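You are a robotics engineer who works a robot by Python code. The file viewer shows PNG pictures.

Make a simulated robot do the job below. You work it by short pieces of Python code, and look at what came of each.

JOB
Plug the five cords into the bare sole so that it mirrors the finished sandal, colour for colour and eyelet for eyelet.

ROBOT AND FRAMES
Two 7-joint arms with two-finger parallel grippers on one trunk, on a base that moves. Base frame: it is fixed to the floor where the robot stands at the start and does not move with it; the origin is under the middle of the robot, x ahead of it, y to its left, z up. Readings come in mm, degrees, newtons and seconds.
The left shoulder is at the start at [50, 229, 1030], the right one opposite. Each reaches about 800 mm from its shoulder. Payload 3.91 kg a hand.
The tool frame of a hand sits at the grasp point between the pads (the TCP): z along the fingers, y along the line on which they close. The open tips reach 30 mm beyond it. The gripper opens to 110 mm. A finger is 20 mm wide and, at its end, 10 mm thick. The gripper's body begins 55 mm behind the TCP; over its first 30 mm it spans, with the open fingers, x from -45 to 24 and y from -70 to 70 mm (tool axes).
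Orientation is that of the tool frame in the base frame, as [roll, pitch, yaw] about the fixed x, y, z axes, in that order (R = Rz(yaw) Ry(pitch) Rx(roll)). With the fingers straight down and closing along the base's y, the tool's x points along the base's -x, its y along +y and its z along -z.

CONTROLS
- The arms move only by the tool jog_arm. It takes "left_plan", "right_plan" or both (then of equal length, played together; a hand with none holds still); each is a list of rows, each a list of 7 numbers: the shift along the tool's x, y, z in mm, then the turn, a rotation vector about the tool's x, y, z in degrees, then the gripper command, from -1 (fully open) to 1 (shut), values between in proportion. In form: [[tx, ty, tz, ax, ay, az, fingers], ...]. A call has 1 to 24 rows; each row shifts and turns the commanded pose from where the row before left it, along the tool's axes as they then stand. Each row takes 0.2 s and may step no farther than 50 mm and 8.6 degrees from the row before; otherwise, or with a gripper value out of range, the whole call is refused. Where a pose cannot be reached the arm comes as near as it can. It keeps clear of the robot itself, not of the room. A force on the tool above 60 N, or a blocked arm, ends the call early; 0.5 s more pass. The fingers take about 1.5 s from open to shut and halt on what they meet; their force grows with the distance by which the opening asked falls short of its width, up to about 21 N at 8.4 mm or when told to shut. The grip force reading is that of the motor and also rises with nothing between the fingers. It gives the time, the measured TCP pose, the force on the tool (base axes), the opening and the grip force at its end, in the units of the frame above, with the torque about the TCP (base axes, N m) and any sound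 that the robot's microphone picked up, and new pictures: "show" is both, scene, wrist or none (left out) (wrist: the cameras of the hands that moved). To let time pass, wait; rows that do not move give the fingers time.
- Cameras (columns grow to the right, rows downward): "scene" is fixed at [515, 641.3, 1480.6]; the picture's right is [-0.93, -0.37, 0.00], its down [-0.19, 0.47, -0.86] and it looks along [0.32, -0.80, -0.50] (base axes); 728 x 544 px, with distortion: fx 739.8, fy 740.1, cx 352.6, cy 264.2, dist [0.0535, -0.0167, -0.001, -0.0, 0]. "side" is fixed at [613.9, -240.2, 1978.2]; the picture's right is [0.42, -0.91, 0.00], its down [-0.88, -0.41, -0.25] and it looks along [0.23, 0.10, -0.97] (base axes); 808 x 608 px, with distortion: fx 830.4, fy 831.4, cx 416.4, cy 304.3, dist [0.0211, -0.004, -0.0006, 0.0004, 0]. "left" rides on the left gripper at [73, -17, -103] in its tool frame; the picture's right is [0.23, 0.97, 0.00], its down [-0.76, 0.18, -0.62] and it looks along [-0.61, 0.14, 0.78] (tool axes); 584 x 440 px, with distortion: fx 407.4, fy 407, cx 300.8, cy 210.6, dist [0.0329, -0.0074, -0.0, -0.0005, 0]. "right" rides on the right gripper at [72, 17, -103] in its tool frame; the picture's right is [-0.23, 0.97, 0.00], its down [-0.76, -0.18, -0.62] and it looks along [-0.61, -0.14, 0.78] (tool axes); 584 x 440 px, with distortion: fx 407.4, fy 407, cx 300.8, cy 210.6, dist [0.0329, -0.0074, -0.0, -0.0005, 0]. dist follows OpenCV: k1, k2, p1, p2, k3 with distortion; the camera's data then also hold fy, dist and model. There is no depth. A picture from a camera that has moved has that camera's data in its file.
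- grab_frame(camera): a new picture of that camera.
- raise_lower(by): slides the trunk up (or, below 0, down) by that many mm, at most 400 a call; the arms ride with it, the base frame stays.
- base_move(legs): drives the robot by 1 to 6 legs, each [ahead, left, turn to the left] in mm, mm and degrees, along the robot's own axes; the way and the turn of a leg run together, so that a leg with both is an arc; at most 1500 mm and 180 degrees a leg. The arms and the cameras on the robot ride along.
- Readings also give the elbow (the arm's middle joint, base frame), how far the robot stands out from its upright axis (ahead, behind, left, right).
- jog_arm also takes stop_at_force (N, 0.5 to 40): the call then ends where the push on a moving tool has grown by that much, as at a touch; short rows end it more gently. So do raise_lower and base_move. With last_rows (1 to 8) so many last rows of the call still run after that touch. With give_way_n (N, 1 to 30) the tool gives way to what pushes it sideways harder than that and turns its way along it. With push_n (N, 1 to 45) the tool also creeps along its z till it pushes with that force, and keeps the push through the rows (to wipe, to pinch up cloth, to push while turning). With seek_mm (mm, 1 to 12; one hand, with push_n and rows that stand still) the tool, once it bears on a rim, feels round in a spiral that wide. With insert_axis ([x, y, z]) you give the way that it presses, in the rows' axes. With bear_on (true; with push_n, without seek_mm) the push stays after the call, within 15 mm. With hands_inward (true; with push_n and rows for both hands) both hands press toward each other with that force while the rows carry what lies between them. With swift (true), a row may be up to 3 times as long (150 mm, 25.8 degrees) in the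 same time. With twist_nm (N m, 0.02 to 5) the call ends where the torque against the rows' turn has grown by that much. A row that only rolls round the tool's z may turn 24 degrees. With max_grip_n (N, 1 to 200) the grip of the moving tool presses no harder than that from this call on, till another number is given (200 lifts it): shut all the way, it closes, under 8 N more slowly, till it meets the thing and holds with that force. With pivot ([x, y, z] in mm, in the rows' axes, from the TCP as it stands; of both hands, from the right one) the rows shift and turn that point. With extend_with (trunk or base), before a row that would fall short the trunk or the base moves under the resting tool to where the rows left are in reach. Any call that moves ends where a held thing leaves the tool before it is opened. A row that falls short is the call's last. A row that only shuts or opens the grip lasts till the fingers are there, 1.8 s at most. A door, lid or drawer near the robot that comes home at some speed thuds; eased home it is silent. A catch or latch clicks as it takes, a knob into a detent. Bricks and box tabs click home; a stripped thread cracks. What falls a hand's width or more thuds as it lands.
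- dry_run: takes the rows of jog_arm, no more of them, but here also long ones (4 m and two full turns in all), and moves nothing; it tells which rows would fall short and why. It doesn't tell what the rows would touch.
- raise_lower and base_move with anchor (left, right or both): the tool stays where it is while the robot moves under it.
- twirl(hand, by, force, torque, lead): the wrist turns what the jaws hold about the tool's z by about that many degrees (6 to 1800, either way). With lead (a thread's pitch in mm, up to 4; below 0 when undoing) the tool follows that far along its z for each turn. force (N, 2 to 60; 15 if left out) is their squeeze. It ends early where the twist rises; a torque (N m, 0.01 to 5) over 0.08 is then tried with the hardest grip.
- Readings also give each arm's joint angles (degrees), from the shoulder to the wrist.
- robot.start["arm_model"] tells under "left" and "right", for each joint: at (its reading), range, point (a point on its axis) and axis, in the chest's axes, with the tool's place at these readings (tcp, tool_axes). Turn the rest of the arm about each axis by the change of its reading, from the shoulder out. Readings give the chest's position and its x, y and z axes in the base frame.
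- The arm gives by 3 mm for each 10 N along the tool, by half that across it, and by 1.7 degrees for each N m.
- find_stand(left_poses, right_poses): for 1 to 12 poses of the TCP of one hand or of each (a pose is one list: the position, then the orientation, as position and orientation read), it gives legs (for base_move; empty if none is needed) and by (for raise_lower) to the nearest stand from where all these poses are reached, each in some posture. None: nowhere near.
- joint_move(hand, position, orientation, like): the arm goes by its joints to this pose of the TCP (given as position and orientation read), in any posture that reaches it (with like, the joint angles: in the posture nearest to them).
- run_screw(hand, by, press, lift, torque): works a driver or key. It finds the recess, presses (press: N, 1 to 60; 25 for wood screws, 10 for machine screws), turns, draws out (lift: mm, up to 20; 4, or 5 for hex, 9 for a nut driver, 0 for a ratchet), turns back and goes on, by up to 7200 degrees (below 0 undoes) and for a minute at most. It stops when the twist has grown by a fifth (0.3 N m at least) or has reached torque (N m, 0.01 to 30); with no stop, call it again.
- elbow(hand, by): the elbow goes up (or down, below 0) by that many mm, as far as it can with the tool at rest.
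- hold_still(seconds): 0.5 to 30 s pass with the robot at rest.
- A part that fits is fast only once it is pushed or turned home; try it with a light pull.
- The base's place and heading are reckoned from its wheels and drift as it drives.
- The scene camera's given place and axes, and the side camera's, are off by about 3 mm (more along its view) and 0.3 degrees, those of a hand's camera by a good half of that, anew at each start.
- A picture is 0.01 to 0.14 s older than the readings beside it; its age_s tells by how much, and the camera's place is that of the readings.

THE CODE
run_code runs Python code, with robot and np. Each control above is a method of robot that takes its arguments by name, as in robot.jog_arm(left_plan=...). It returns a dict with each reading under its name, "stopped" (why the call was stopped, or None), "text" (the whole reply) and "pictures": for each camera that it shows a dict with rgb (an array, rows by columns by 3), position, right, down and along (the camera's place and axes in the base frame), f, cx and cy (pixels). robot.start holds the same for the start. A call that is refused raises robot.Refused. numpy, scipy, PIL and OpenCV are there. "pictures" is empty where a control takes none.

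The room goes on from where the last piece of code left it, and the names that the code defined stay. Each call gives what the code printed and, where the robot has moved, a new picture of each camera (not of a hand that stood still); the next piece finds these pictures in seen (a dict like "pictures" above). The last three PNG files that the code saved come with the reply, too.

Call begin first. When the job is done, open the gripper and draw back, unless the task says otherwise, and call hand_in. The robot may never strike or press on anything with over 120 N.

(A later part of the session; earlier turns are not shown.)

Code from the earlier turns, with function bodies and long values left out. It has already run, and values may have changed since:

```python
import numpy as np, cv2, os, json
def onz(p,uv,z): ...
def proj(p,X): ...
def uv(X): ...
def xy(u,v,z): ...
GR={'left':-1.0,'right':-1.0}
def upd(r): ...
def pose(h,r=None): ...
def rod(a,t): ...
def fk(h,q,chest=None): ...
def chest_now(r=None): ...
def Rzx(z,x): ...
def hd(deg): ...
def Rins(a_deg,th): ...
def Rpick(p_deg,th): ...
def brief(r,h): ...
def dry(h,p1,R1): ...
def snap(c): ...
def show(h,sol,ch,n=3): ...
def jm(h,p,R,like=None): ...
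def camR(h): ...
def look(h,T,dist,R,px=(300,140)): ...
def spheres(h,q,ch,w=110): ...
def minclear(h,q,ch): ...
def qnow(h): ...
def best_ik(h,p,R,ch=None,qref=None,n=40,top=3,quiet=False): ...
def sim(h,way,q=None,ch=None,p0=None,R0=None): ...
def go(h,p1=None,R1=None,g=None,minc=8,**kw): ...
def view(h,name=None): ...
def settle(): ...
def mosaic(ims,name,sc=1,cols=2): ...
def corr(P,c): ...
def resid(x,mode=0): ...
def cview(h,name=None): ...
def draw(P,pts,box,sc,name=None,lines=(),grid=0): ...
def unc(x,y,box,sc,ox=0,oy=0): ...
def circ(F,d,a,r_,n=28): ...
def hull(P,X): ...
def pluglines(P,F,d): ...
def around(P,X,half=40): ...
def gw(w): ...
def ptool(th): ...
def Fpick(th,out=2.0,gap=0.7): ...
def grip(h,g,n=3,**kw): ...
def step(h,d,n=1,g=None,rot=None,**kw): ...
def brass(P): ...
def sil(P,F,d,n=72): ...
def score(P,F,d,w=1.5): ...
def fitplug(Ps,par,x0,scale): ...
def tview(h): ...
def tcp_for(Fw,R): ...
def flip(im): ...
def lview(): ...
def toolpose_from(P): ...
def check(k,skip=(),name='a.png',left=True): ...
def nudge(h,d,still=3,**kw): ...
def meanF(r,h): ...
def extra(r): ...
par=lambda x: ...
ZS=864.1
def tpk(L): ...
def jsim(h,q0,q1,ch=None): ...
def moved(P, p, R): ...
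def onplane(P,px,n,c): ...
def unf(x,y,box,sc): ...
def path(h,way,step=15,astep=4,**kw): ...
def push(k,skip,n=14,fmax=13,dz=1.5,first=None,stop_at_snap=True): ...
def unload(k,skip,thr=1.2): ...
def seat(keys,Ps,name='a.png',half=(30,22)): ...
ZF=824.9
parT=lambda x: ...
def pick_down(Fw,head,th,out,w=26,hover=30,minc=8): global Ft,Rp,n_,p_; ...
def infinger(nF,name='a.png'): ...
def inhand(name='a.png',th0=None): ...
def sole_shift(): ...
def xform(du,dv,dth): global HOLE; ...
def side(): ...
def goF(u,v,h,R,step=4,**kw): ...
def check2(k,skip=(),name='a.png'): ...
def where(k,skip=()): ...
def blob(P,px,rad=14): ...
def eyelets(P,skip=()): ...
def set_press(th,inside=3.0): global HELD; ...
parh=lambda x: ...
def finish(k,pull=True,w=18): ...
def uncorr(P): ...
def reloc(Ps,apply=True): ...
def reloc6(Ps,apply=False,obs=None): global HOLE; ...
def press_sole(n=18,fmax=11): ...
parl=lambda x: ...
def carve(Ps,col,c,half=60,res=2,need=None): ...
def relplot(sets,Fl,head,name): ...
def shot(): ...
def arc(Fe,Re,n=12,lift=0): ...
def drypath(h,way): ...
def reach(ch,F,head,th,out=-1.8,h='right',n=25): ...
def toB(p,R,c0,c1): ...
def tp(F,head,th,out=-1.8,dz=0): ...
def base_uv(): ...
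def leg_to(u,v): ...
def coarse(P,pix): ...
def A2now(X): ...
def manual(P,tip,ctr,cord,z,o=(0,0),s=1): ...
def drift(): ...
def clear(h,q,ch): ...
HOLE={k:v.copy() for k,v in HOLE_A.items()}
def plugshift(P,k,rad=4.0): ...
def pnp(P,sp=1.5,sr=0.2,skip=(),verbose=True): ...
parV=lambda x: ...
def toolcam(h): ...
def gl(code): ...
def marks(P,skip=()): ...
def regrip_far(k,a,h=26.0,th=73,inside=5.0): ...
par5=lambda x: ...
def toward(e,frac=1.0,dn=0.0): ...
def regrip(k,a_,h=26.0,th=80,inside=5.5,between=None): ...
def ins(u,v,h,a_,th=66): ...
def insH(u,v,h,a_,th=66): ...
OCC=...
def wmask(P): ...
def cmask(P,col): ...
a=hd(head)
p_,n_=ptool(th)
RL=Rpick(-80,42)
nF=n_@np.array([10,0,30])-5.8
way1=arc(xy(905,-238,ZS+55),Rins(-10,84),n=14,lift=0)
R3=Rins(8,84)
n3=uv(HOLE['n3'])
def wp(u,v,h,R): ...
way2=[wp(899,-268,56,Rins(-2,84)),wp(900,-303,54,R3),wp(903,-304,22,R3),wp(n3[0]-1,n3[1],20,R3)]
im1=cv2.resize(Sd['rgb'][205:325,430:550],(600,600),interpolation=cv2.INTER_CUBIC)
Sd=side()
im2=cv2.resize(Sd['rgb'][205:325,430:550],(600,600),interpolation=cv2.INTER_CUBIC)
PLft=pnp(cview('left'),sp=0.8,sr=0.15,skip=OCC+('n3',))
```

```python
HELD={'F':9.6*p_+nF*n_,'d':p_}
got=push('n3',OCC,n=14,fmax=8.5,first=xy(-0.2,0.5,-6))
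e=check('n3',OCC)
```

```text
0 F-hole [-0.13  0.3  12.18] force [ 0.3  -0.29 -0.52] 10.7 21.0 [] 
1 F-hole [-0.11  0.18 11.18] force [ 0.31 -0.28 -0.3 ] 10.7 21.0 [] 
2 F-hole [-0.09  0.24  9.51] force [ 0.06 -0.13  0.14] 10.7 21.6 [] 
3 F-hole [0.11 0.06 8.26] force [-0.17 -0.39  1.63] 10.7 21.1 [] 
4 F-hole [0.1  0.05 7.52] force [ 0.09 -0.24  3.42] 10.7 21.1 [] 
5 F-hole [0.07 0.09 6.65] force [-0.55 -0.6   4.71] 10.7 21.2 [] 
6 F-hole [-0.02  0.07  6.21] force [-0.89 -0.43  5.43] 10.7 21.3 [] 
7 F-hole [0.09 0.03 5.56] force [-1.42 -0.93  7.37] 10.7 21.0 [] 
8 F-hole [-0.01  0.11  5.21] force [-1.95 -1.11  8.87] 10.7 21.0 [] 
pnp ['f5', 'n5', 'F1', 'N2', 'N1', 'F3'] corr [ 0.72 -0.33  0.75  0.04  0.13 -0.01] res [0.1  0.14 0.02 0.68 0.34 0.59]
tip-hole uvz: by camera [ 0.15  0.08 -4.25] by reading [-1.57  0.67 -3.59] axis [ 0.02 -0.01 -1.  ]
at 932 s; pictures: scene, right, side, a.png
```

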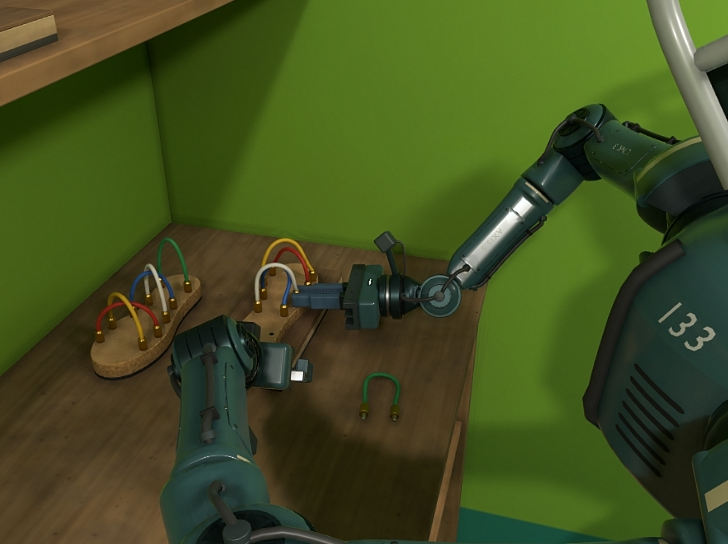

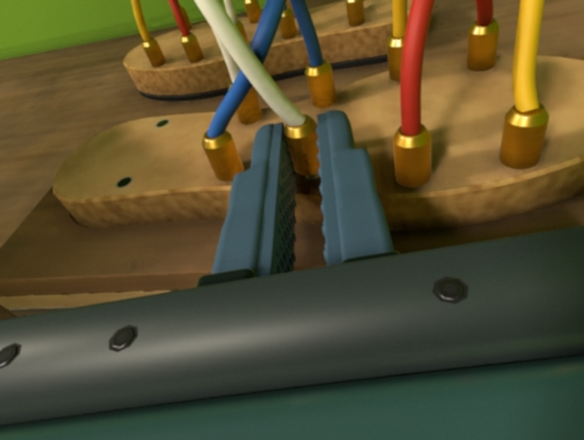

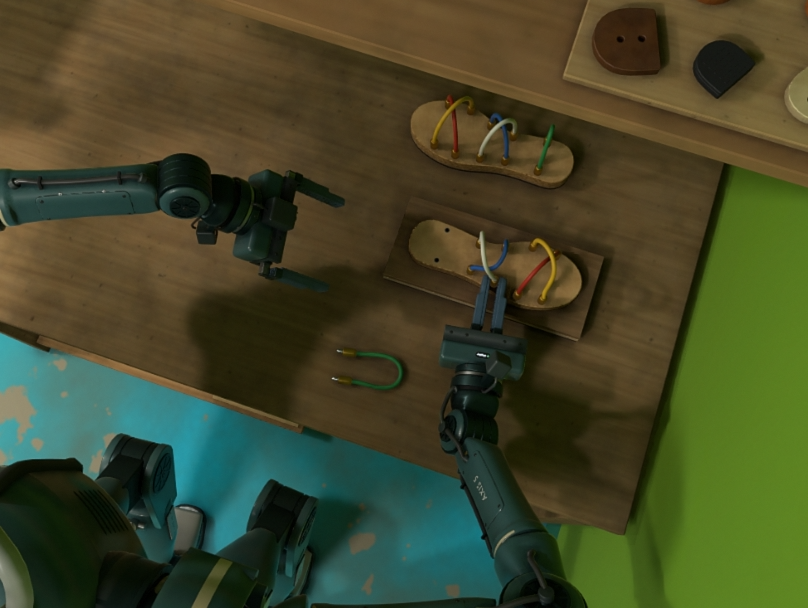

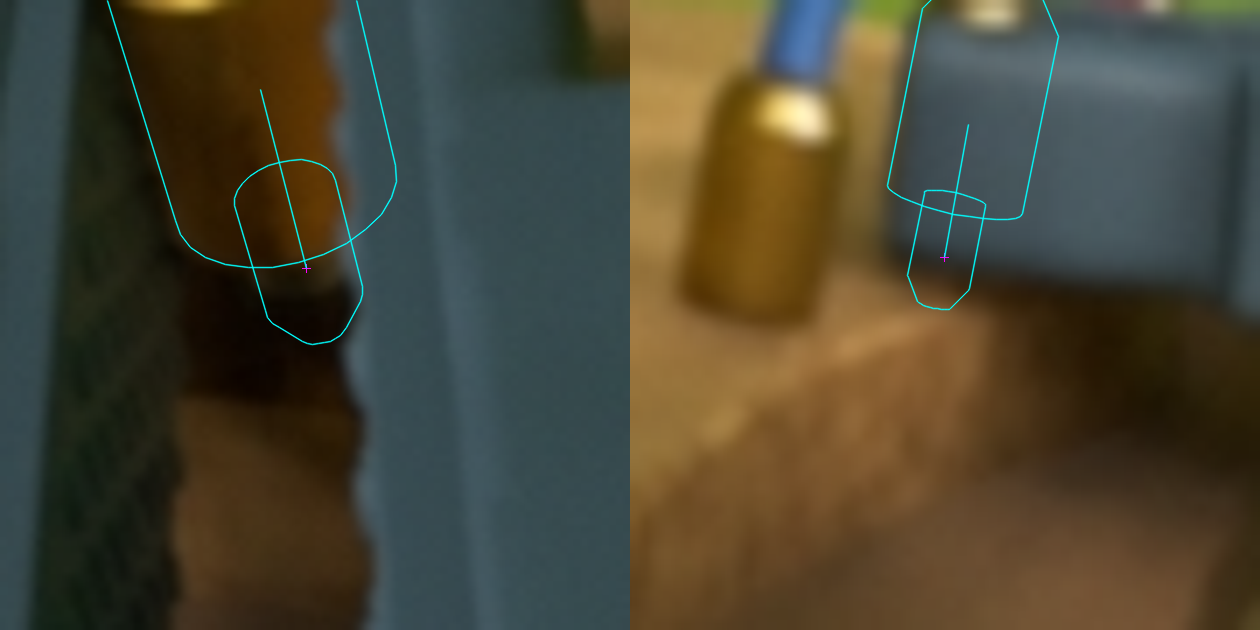

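```python
regrip('n3',24,h=26.5,th=80,inside=5.0)
```

```text
up [0.08 0.06 5.18] [-0.83 -1.21  6.22] []
up [0.11 0.1  5.19] [ 0.3  -0.56  3.63] []
up [0.17 0.05 5.17] [ 0.71 -0.37  1.05] []
right uvz [ 894.23 -304.89  879.3 ] rpy [178.7, -84.3, 16.1] F [0.0, 0.1, 1.0] w 17.8 gf 0.0 q [77.0, 72.0, -122.7, 101.7, -62.3, -45.5, -31.2] elb [ 528.87 -452.58 1105.5 ] stop None
right uvz [ 897.85 -311.14  904.4 ] rpy [179.6, -79.9, 30.6] F [0.3, -0.1, 0.8] w 17.8 gf 0.1 q [83.9, 77.4, -122.2, 96.9, -97.9, -27.6, 0.6] elb [ 501.98 -459.78 1126.3 ] stop None
[-0.44 -1.05 26.19] ['f5', 'n5']
[-0.01  0.34 26.34] ['f5', 'n5']
[-0.01  0.34 26.34] ['f5', 'n5'] [ 0.13 -0.62 -0.4 ]
at 940 s; pictures: scene, right, side, a.png
```

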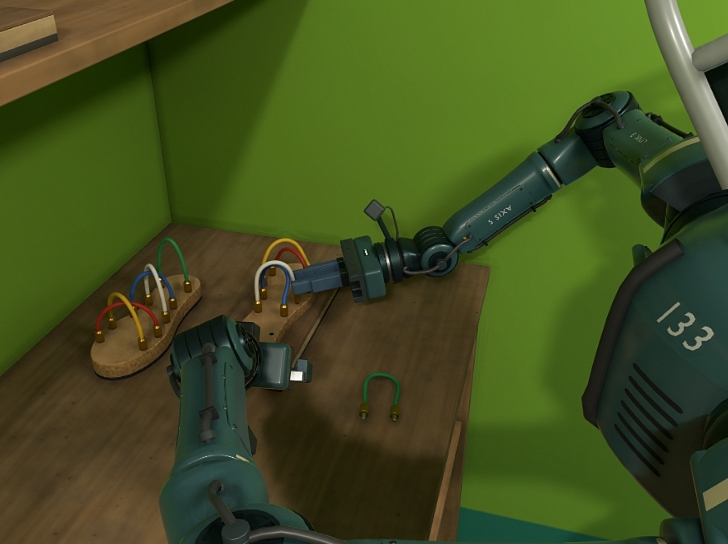

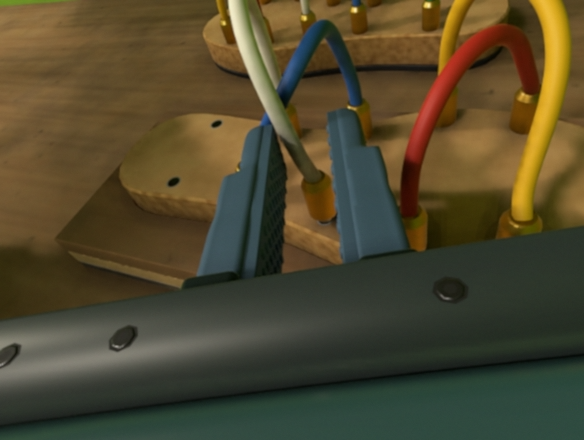

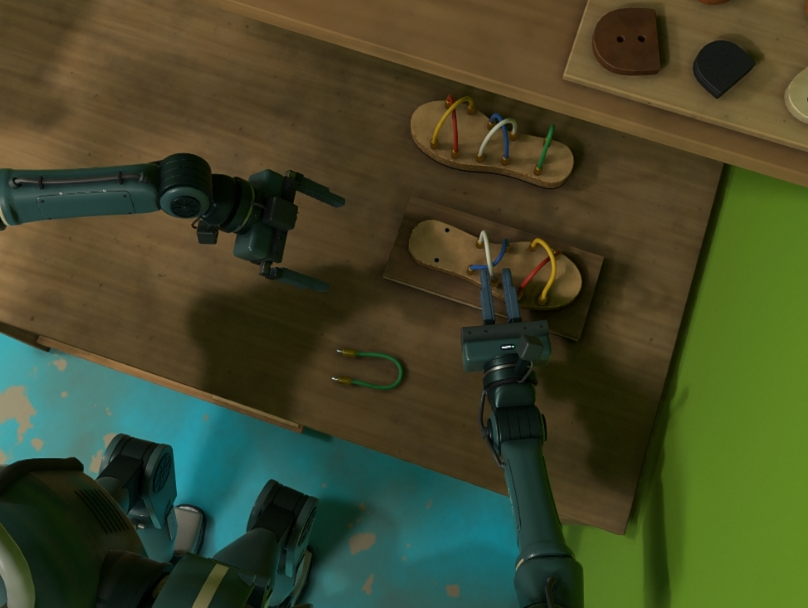

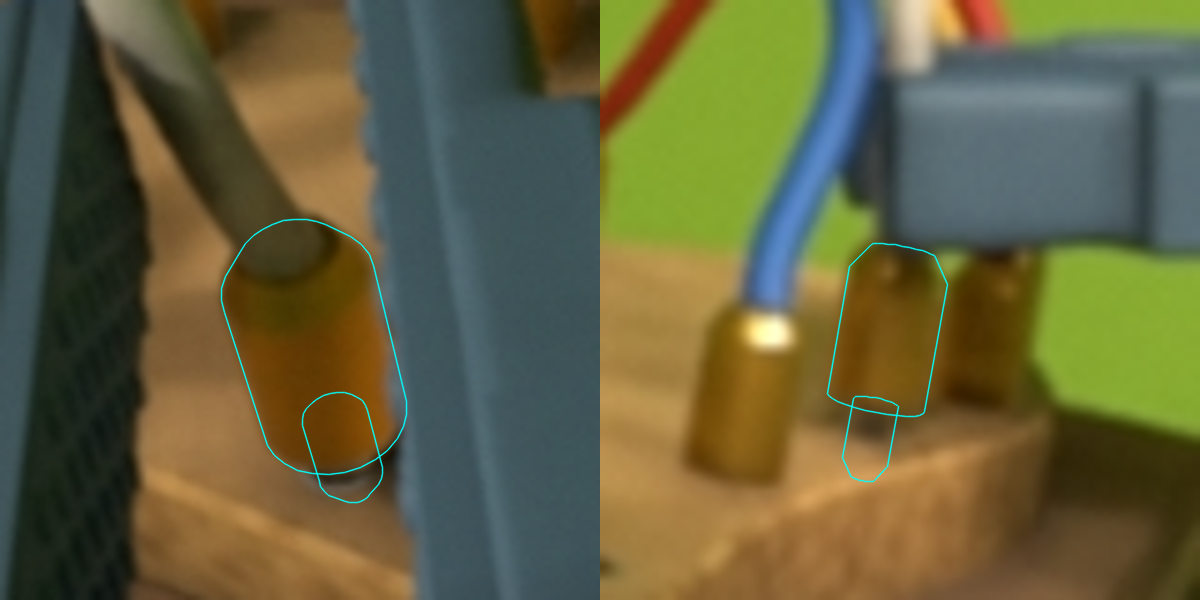

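```python
r=grip('right',gw(2.5),4)
got=push('n3',OCC,n=16,fmax=18)
print(got)
if got:
    finish('n3',pull=False);OCC=OCC+('n3',)
    p,R=pose('right');go('right',p-hd(24)*45+[0,0,5],R,step=6);robot.hold_still(seconds=0.5)
    P=pnp(cview('right'),sp=0.6,sr=0.1);PLft=pnp(cview('left'),sp=0.8,sr=0.15)
    seat(['n3','f4','n4'],[P,PLft])
```

```text
right uvz [ 897.12 -310.45  905.  ] rpy [179.4, -80.0, 31.3] F [0.0, -0.2, -0.1] w 5.0 gf 6.9 q [84.0, 77.1, -122.4, 96.5, -99.1, -27.7, 1.8] elb [ 503.86 -460.9  1125.4 ] stop None
0 F-hole [-0.42 -0.18 26.24] force [ 0.03 -0.21  1.29] 5.0 7.4 [] 
1 F-hole [-0.28  0.03 25.39] force [ 0.31 -0.07  2.36] 5.0 6.8 [] 
2 F-hole [-0.21  0.14 24.98] force [-0.   -0.55  3.5 ] 5.0 7.6 [] 
3 F-hole [ 0.12  0.45 24.5 ] force [-0.09 -0.6   4.52] 5.0 7.2 [] 
4 F-hole [ 0.86  0.73 24.  ] force [0.1  0.19 5.79] 5.0 7.4 [] 
5 F-hole [ 0.85  0.98 23.74] force [0.53 0.15 7.68] 5.0 6.7 [] 
6 F-hole [ 1.63  1.49 23.5 ] force [0.19 0.28 8.98] 5.0 7.4 [] 
7 F-hole [ 1.27  1.32 22.8 ] force [ 0.91  0.44 11.35] 5.0 7.5 [] 
8 F-hole [ 1.82  1.6  22.22] force [ 0.84  0.41 12.48] 5.0 7.1 [] 
9 F-hole [ 1.38  1.27 18.72] force [ 0.67  0.4  10.79] 5.0 7.5 ['heard: snap'] 
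True
0 F-hole [ 1.62  1.73 18.27] force [ 0.06 -0.11 11.15] 5.0 7.6 [] 
8.6  6.9  4.4  2.4  0.9  
right uvz [ 898.71 -309.73  898.6 ] rpy [179.3, -80.0, 31.4] F [0.5, -0.1, 0.7] w 18.4 gf 0.1 q [82.7, 76.5, -121.8, 95.9, -98.8, -28.5, 1.3] elb [ 506.19 -459.96 1119.5 ] stop None
right uvz [ 858.22 -328.57  904.9 ] rpy [179.1, -80.1, 31.6] F [-0.1, 0.4, 0.2] w 18.4 gf 0.1 q [82.8, 84.6, -122.4, 101.2, -106.0, -28.6, 4.6] elb [ 463.37 -469.17 1125.7 ] stop None
pnp ['f5', 'n5', 'F2', 'N1', 'F3', 'N3'] corr [ 0.58  0.1   0.55 -0.07  0.08 -0.06] res [0.12 0.18 0.16 0.35 0.58 1.07]
pnp ['F1', 'N4', 'F4'] corr [ 0.43 -0.14 -0.03  0.03  0.06  0.02] res [0.21 0.3  0.29]
n3 offset [ 0.53  1.57 -0.52] tilt [2.49 3.97] score 55
f4 offset [-0.29  0.98 -0.51] tilt [-1.26  7.52] score 40
n4 offset [ 0.1   1.2  -0.29] tilt [1.27 7.97] score 50
at 959 s; pictures: scene, right, side, a.png
```

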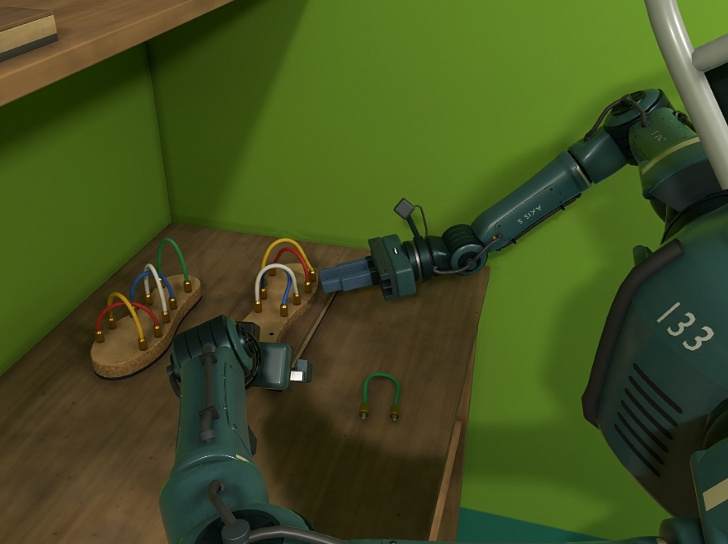

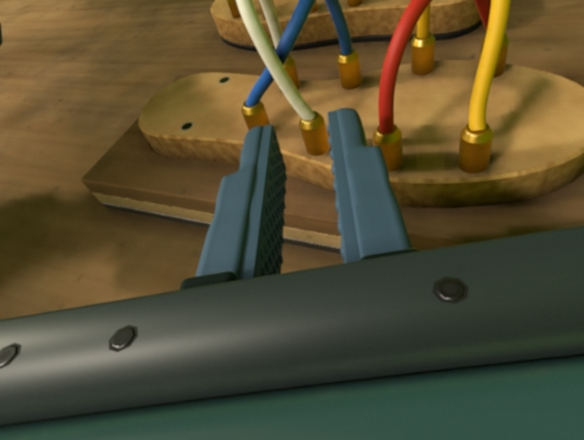

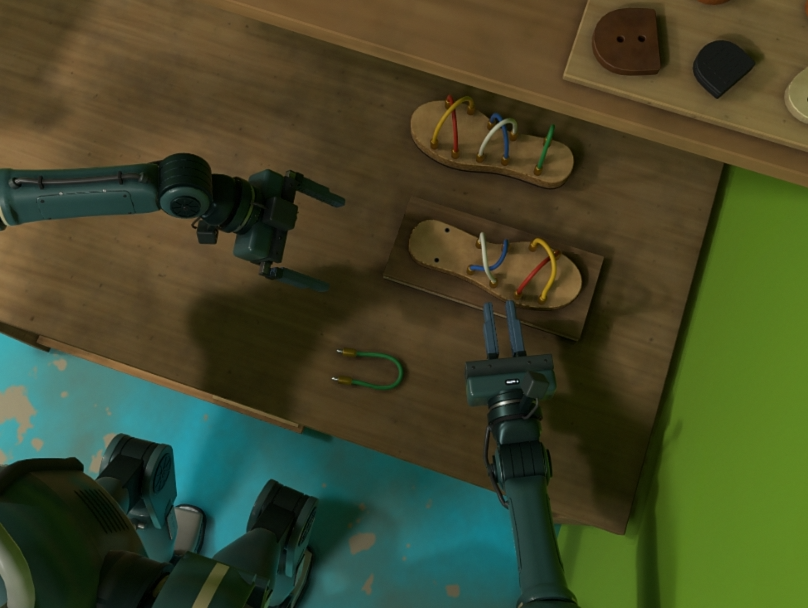

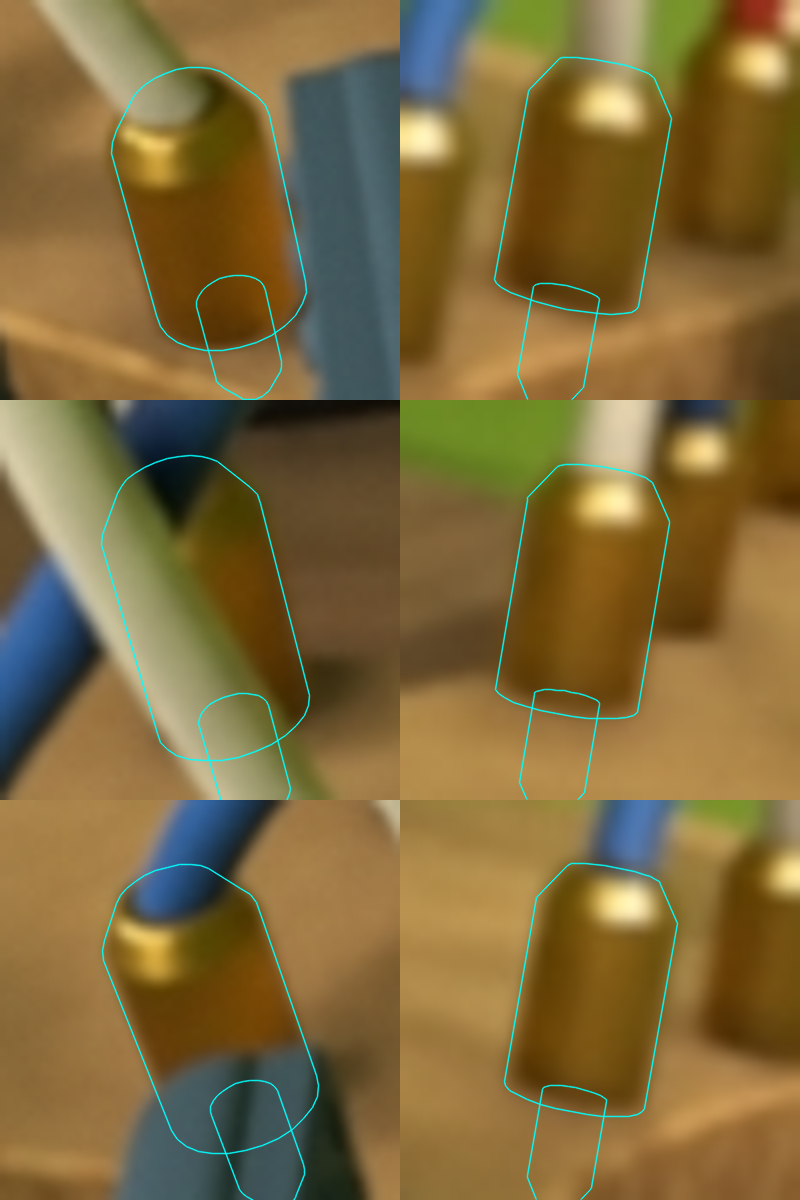

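```python
ARCH=[(905,992,-385,-335,945),(910,980,-312,-255,950)]
for w_ in [(xy(860,40,1010),RL),(xy(790,170,1100),Rpick(-60,60)),(xy(760,200,1110),Rpick(-60,60))]: go('left',*w_,step=25)
Sd=side();g1,g2=onz(Sd,(349,353),ZF),onz(Sd,(345,381),ZF);D=drift();print(uv(g1),uv(g2),D)
Fg0=g1+xy(D[0],D[1],0)+9*hd(100)
pG,RG=tp(Fg0,100,66)
way=[(xy(830,-310,950),Rins(-10,66)),(xy(800,-230,955),Rins(-50,25)),(pG+[0,0,90]-10*hd(100),RG),(pG+[0,0,45]-6*hd(100),RG),(pG,RG)]
for i in range(1,len(way)+1):
    s_=sim('right',way[:i]);print(s_,uv(fk('right',s_[0],chest_now())[2][3]).round(0))
d=drypath('right',way);print(d)
if 'every row' in d and s_[3][0]>20:
    GR['right']=gw(40);path('right',way[:4],step=18,astep=5);robot.hold_still(seconds=0.5)
    P1=cview('right');draw(P1,[],(230,0,400,130),6,'a.png',lines=pluglines(P1,Fg0,hd(100)))
```

```text
left uvz [ 860.2    41.29 1010.3 ] rpy [179.9, 48.1, 106.7] F [-0.8, -0.3, 0.4] w 110.2 gf 0.1 q [89.8, 30.7, -90.5, 94.9, 107.3, -43.9, -24.0] elb [ 682.26  440.6  1142.5 ] stop None
left uvz [ 788.16  169.57 1099.4 ] rpy [179.7, 30.0, 126.5] F [-0.4, 0.2, 0.3] w 110.2 gf 0.1 q [113.8, 48.8, -94.4, 115.9, 106.2, -65.5, 7.2] elb [ 603.36  517.52 1228.4 ] stop None
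left uvz [ 760.22  200.83 1108.6 ] rpy [-179.7, 30.0, 126.8] F [-0.3, -1.0, -0.3] w 110.2 gf 0.1 q [117.4, 56.2, -94.4, 121.0, 110.2, -68.0, 5.2] elb [ 568.34  544.06 1226.3 ] stop None
[ 766.96 -143.65  824.9 ] [ 727.61 -151.6   824.9 ] [1.89 4.38 0.  ]
(array([  89.29,   87.09, -114.74,  130.23,   -1.  ,  -52.91,  -83.5 ]), np.float64(0.17093822760776023), np.float64(13.767773076547542), (26, 'wall', 'elbow')) [ 453. -473. 1131.]
(array([  97.59,   60.23, -101.41,  121.17,   67.54,  -93.33,  -67.94]), np.float64(0.17093822760776023), np.float64(11.390661316390066), (26, 'wall', 'elbow')) [ 589. -421. 1159.]
(array([ 87.44,  65.91, -91.63, 110.83, 107.74, -73.04, -57.64]), np.float64(0.17093822760776023), np.float64(11.390661316390066), (26, 'wall', 'elbow')) [ 563. -437. 1133.]
(array([ 82.81,  64.64, -94.35, 109.81, 104.04, -67.31, -58.98]), np.float64(0.17093822760776023), np.float64(11.390661316390066), (26, 'wall', 'elbow')) [ 568. -434. 1120.]
(array([ 78.2 ,  62.39, -96.9 , 107.67, 100.61, -61.65, -60.  ]), np.float64(0.17093822760776023), np.float64(11.390661316390066), (26, 'wall', 'elbow')) [ 576. -427. 1105.]
every row is in reach
right uvz [ 772.74 -155.68  895.9 ] rpy [179.9, 24.4, -74.0] F [-0.4, -0.3, -1.1] w 40.0 gf 0.0 q [81.1, 64.6, -93.6, 109.3, 103.6, -66.6, -59.1] elb [ 567.96 -432.78 1121.1 ] stop None
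at 972 s; pictures: scene, right, left, side, a.png
```

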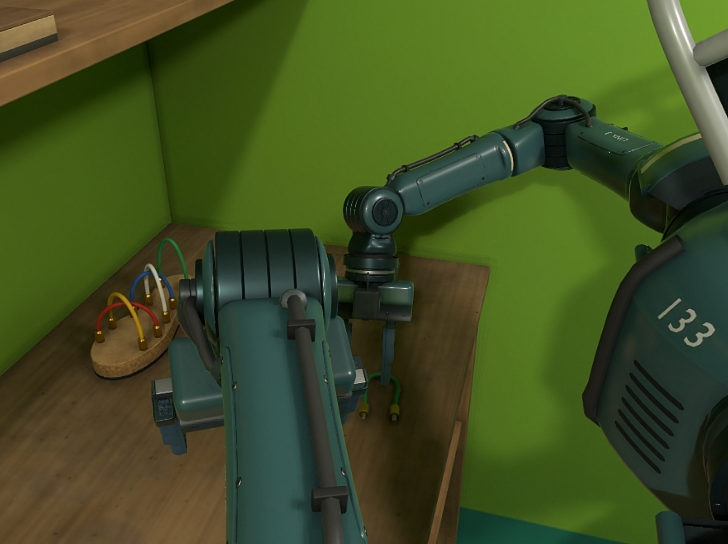

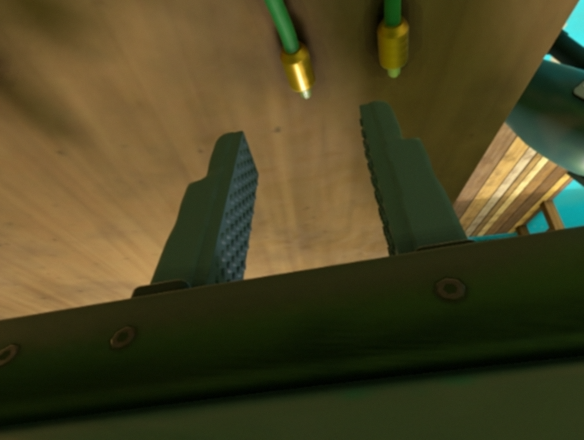

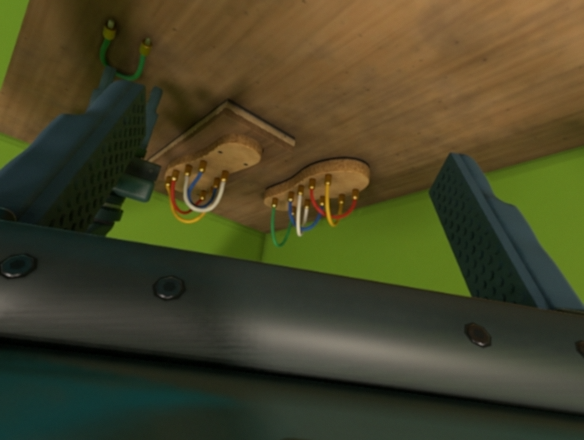

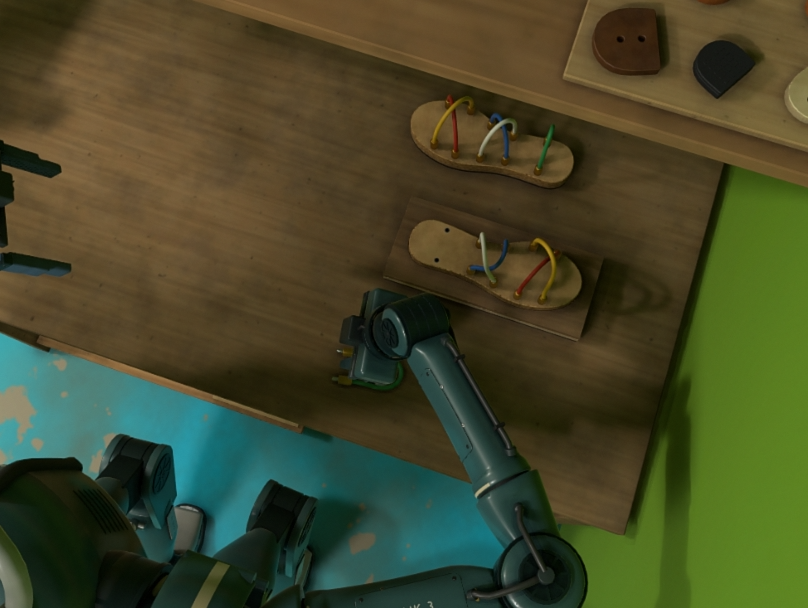

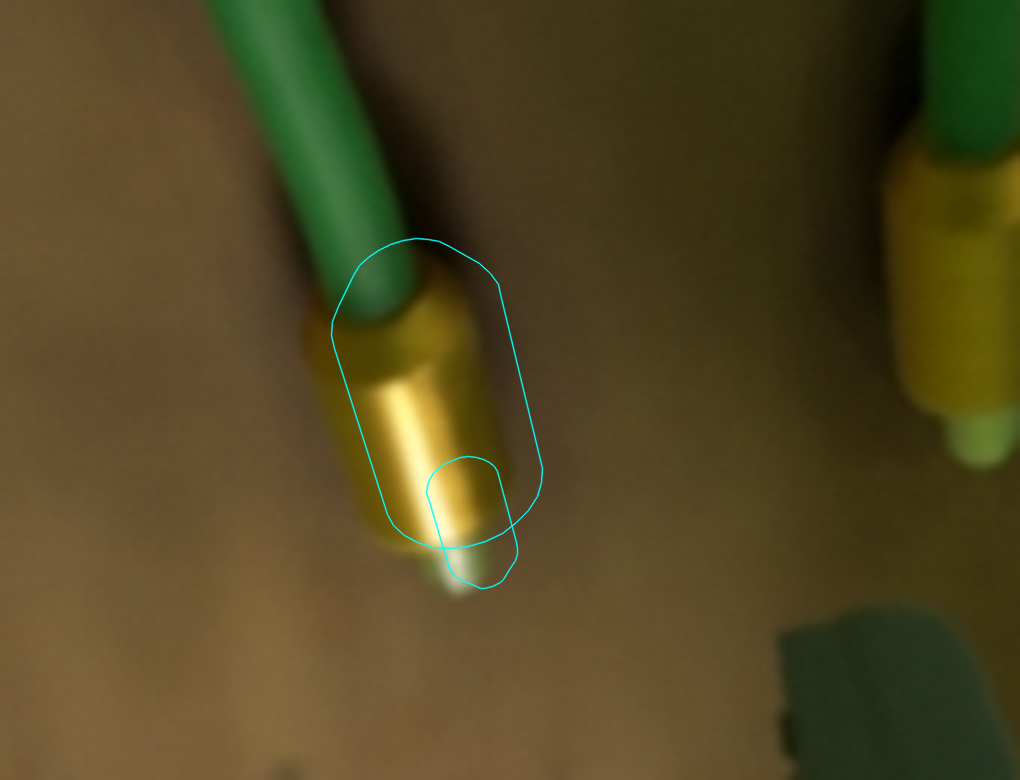

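```python
Fw1,hw=manual(P1,(456,568),(409,408),(322,150),ZF,(230,0),6)
hw=100.0;Fw1=Fw1-1.0*hd(hw)
th=66;p_,n_=ptool(th);Ft=Fpick(th,-1.8);Rp=Rpick(hw,th);pp=Fw1-Rp@Ft
go('right',pp+[0,0,25],Rp,g=gw(26));grip('right',gw(26),3)
go('right',pp+[0,0,5],Rp,step=6)
r=step('right',[0,0,-8],10,stop_at_force=2.5)
r=nudge('right',[0,0,0.0]);print(meanF(r,'right'),uv(pose('right')[0]),uv(pp))
nF=n_@np.array([10,0,30])-5.8;Pt=tview('right')
mosaic([draw(Pt,[],(260,95,350,195),6.4,lines=pluglines(Pt,ax*p_+nF*n_,p_)) for ax in (18,19.5,21)],'a.png',cols=3)
```

```text
tip [ 767.82 -121.55  824.9 ] ctr [ 770.71 -137.91  824.9 ] cord [ 775.24 -159.58  824.9 ] head 101.03851881667822 tip-ctr 16.61601645525171
right uvz [ 771.65 -149.41  875.8 ] rpy [-179.9, 23.8, -73.4] F [0.2, -0.4, -0.3] w 26.3 gf 0.0 q [79.1, 63.1, -94.4, 108.7, 101.3, -64.6, -59.0] elb [ 576.32 -428.29 1114.1 ] stop None
right uvz [ 771.73 -149.52  875.7 ] rpy [-179.9, 23.8, -73.4] F [-0.2, 0.4, 0.0] w 26.3 gf 0.0 q [79.1, 63.1, -94.4, 108.7, 101.3, -64.6, -59.0] elb [ 575.5  -429.31 1112.6 ] stop None
right uvz [ 774.16 -149.4   856.  ] rpy [-179.9, 23.8, -73.4] F [0.0, -0.3, -0.5] w 26.3 gf 0.0 q [76.7, 62.0, -95.1, 107.1, 100.0, -62.4, -60.1] elb [ 576.7  -427.63 1105.6 ] stop None
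right uvz [ 773.87 -148.46  851.4 ] rpy [-179.9, 23.7, -73.4] F [-1.3, -0.1, -0.4] w 26.3 gf 0.2 q [76.1, 61.7, -95.1, 106.7, 99.6, -61.9, -60.1] elb [ 580.17 -424.51 1102.7 ] stop stopped in row 10 (right hand): the force on the tool changed by as much as was asked; the commanded pose now lies on the row's line, as far along as the tool got
[-0.04  0.1   0.36] [ 773.87 -148.46  851.4 ] [ 772.55 -149.3   851.07]
at 978 s; pictures: scene, right, side, a.png
```

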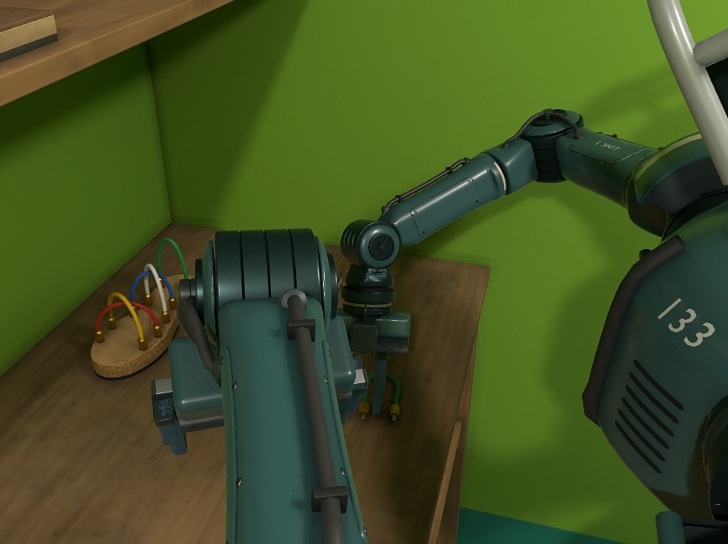

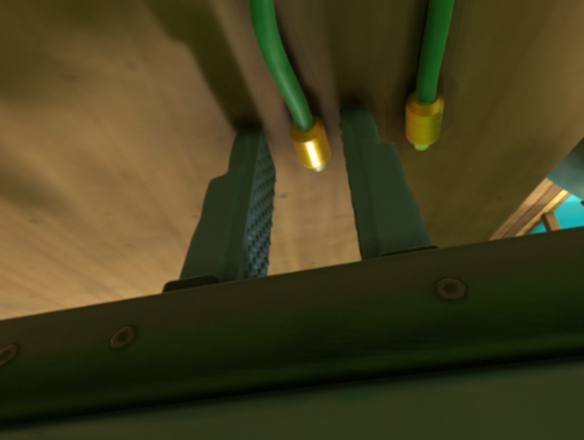

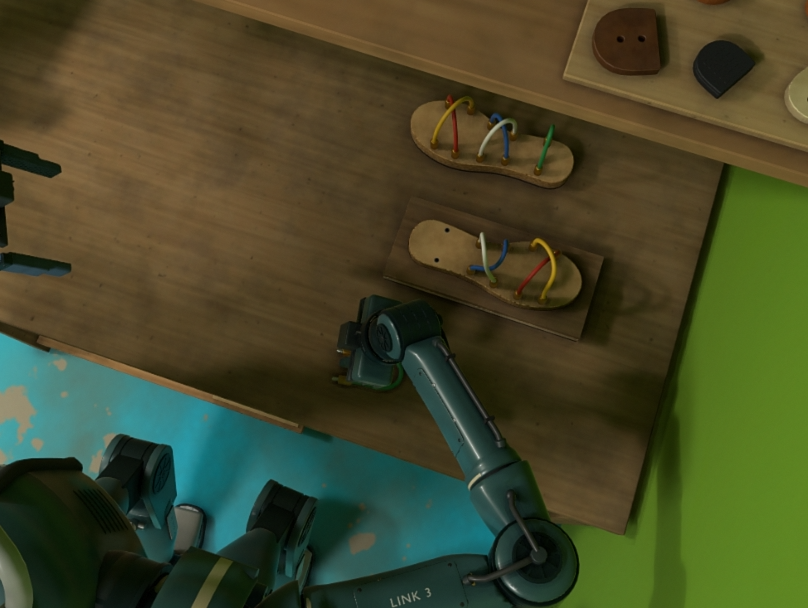

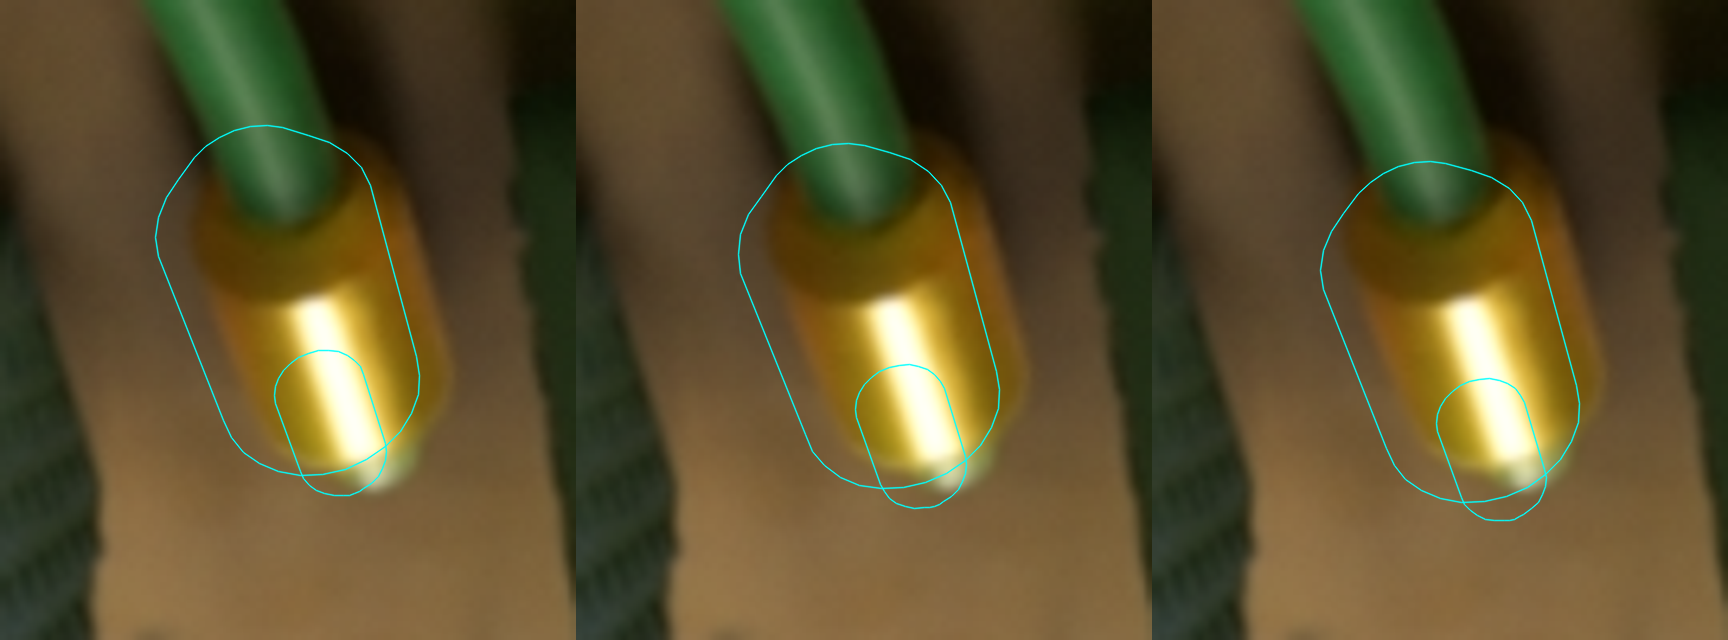

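```python
r=nudge('right',1.9*hd(190)-0.7*hd(100)+[0,0,0.8])
r=step('right',[0,0,-3],6,stop_at_force=2.0);r=nudge('right',[0,0,0.0]);print(meanF(r,'right'))
T0=tview('right')
grip('right',1.0,4)
r=step('right',[0,0,20],5)
p,R=pose('right');go('right',p+xy(0,-15,70),R,step=10)
T2=tview('right')
mosaic([draw(T,[],(260,95,350,195),6,lines=pluglines(T,ax*p_+nF*n_,p_)) for T,ax in ((T0,19.3),(T2,19.3),(T2,18.0))],'a.png',cols=3)
```

```text
right uvz [ 772.61 -149.82  850.7 ] rpy [-179.9, 23.8, -73.4] F [1.1, 0.4, -0.2] w 26.3 gf 0.0 q [76.0, 62.0, -95.0, 106.9, 99.6, -62.0, -60.2] elb [ 574.31 -425.65 1106.1 ] stop stopped in row 5 (right hand): the force on the tool changed by as much as was asked; the commanded pose now lies on the row's line, as far along as the tool got
[ 0.03 -0.31 -0.16]
right uvz [ 772.19 -149.98  850.8 ] rpy [-179.9, 23.8, -73.4] F [-0.5, 0.1, 0.1] w 10.8 gf 21.0 q [75.9, 62.1, -95.0, 107.0, 99.5, -61.9, -60.2] elb [ 574.31 -425.65 1106.1 ] stop None
right uvz [ 773.26 -149.4   870.6 ] rpy [-179.9, 23.7, -73.5] F [-0.2, 0.0, -0.1] w 10.8 gf 20.5 q [77.7, 62.8, -93.5, 108.2, 100.7, -64.4, -59.2] elb [ 573.87 -427.71 1113.2 ] stop None
right uvz [ 772.73 -166.44  942.9 ] rpy [180.0, 23.8, -73.5] F [0.9, 0.0, 0.2] w 10.8 gf 21.0 q [83.6, 66.6, -88.0, 110.4, 106.5, -74.1, -58.6] elb [ 555.8  -437.93 1129.  ] stop None
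at 986 s; pictures: scene, right, side, a.png
```

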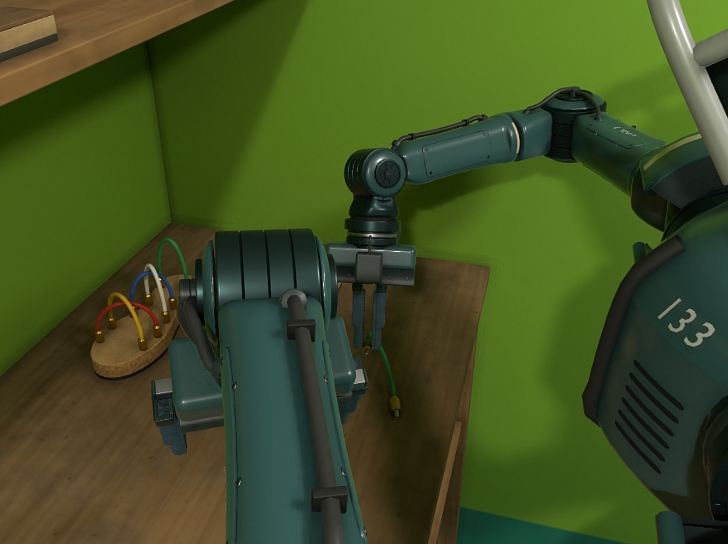

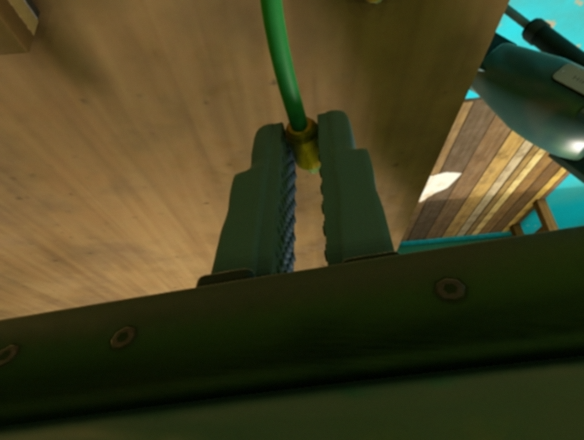

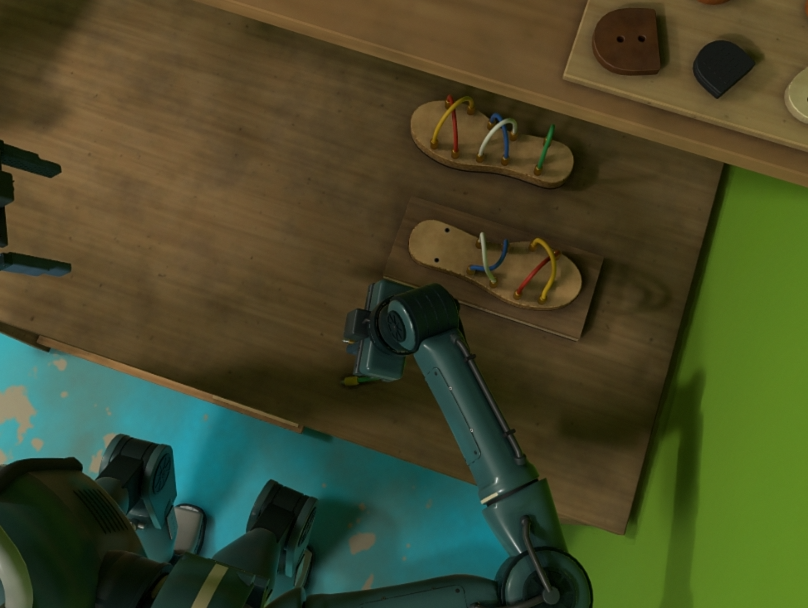

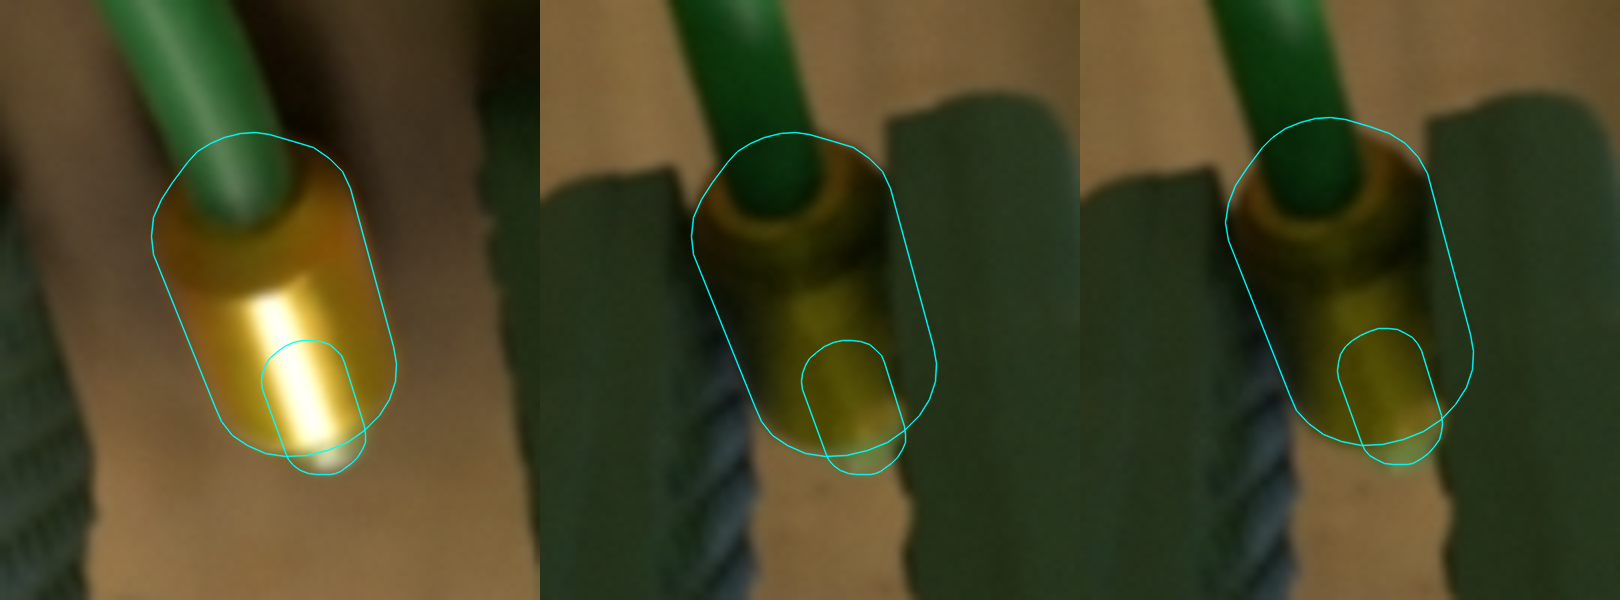

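```python
HELD={'F':19.1*p_+nF*n_,'d':p_}
go('left',xy(730,240,1120),Rpick(-60,70),step=25)
p,R=pose('right');go('right',p+xy(40,20,35),Rpick(115,66),step=10,astep=3)
r=upd(robot.elbow(hand='right',by=50));brief(r,'right')
way=arc(xy(905,-135,ZS+100),Rins(-45,66),n=10,lift=5)
s_=sim('right',way+[insH(955,-170,105,-65)]);d=drypath('right',way+[insH(955,-170,105,-65)]);print(s_,d)
if 'every row' in d and s_[3][0]>20:
    path('right',way,step=10,astep=3)
    go('right',*insH(955,-170,105,-65),step=8,astep=3)
    robot.hold_still(seconds=2.0)
    P=pnp(cview('right'),sp=0.6,sr=0.1);Sd=side();p,R=pose('right');Fh=p+R@HELD['F'];c_=proj(Sd,Fh).astype(int);print(uv(Fh),c_)
    mosaic([draw(P,[],(250,0,500,260),3),cv2.resize(Sd['rgb'][c_[1]-30:c_[1]+70,c_[0]-30:c_[0]+70],(780,780),interpolation=cv2.INTER_CUBIC)],'a.png')
```

```text
left uvz [ 730.56  239.94 1119.8 ] rpy [180.0, 20.1, 126.6] F [-0.7, -0.2, 0.8] w 110.2 gf 0.0 q [120.9, 59.2, -93.6, 122.4, 114.4, -80.7, 4.3] elb [ 553.89  549.73 1233.2 ] stop None
right uvz [ 812.86 -143.64  978.3 ] rpy [179.8, 24.2, -58.6] F [0.2, 0.4, 0.6] w 10.8 gf 21.4 q [89.2, 55.1, -87.5, 97.0, 112.9, -84.6, -72.9] elb [ 614.84 -403.8  1141.4 ] stop None
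right uvz [ 812.95 -143.75  977.9 ] rpy [179.8, 24.3, -58.6] F [0.7, -0.3, 0.1] w 10.8 gf 21.0 q [104.0, 53.9, -108.4, 97.0, 121.2, -75.8, -77.3] elb [ 615.17 -398.3  1189.6 ] stop None
(array([ 107.15,    8.01, -133.69,   78.66,   66.87,  -98.99,  -46.23]), np.float64(0.011893772599476589), np.float64(12.229424234166885), (100, 'arch', 'cam')) every row is in reach
right uvz [ 885.95 -117.85  982.7 ] rpy [-179.4, -65.8, -38.9] F [0.1, 0.0, -0.7] w 10.8 gf 21.0 q [114.1, 13.0, -134.7, 106.7, 56.8, -95.7, -38.4] elb [ 698.08 -212.09 1256.7 ] stop None
right uvz [ 944.28 -148.35  989.3 ] rpy [-179.9, -66.1, -58.2] F [0.1, -0.2, -0.4] w 10.8 gf 21.5 q [107.8, 8.4, -133.9, 79.7, 67.0, -99.0, -46.0] elb [ 715.06 -189.36 1226.9 ] stop None
pnp ['N2', 'F4'] corr [ 0.11  0.63  0.26 -0.12 -0.    0.02] res [0.42 0.36]
[ 955.31 -171.57  970.24] [408 202]
at 1004 s; pictures: scene, right, left, side, a.png
```

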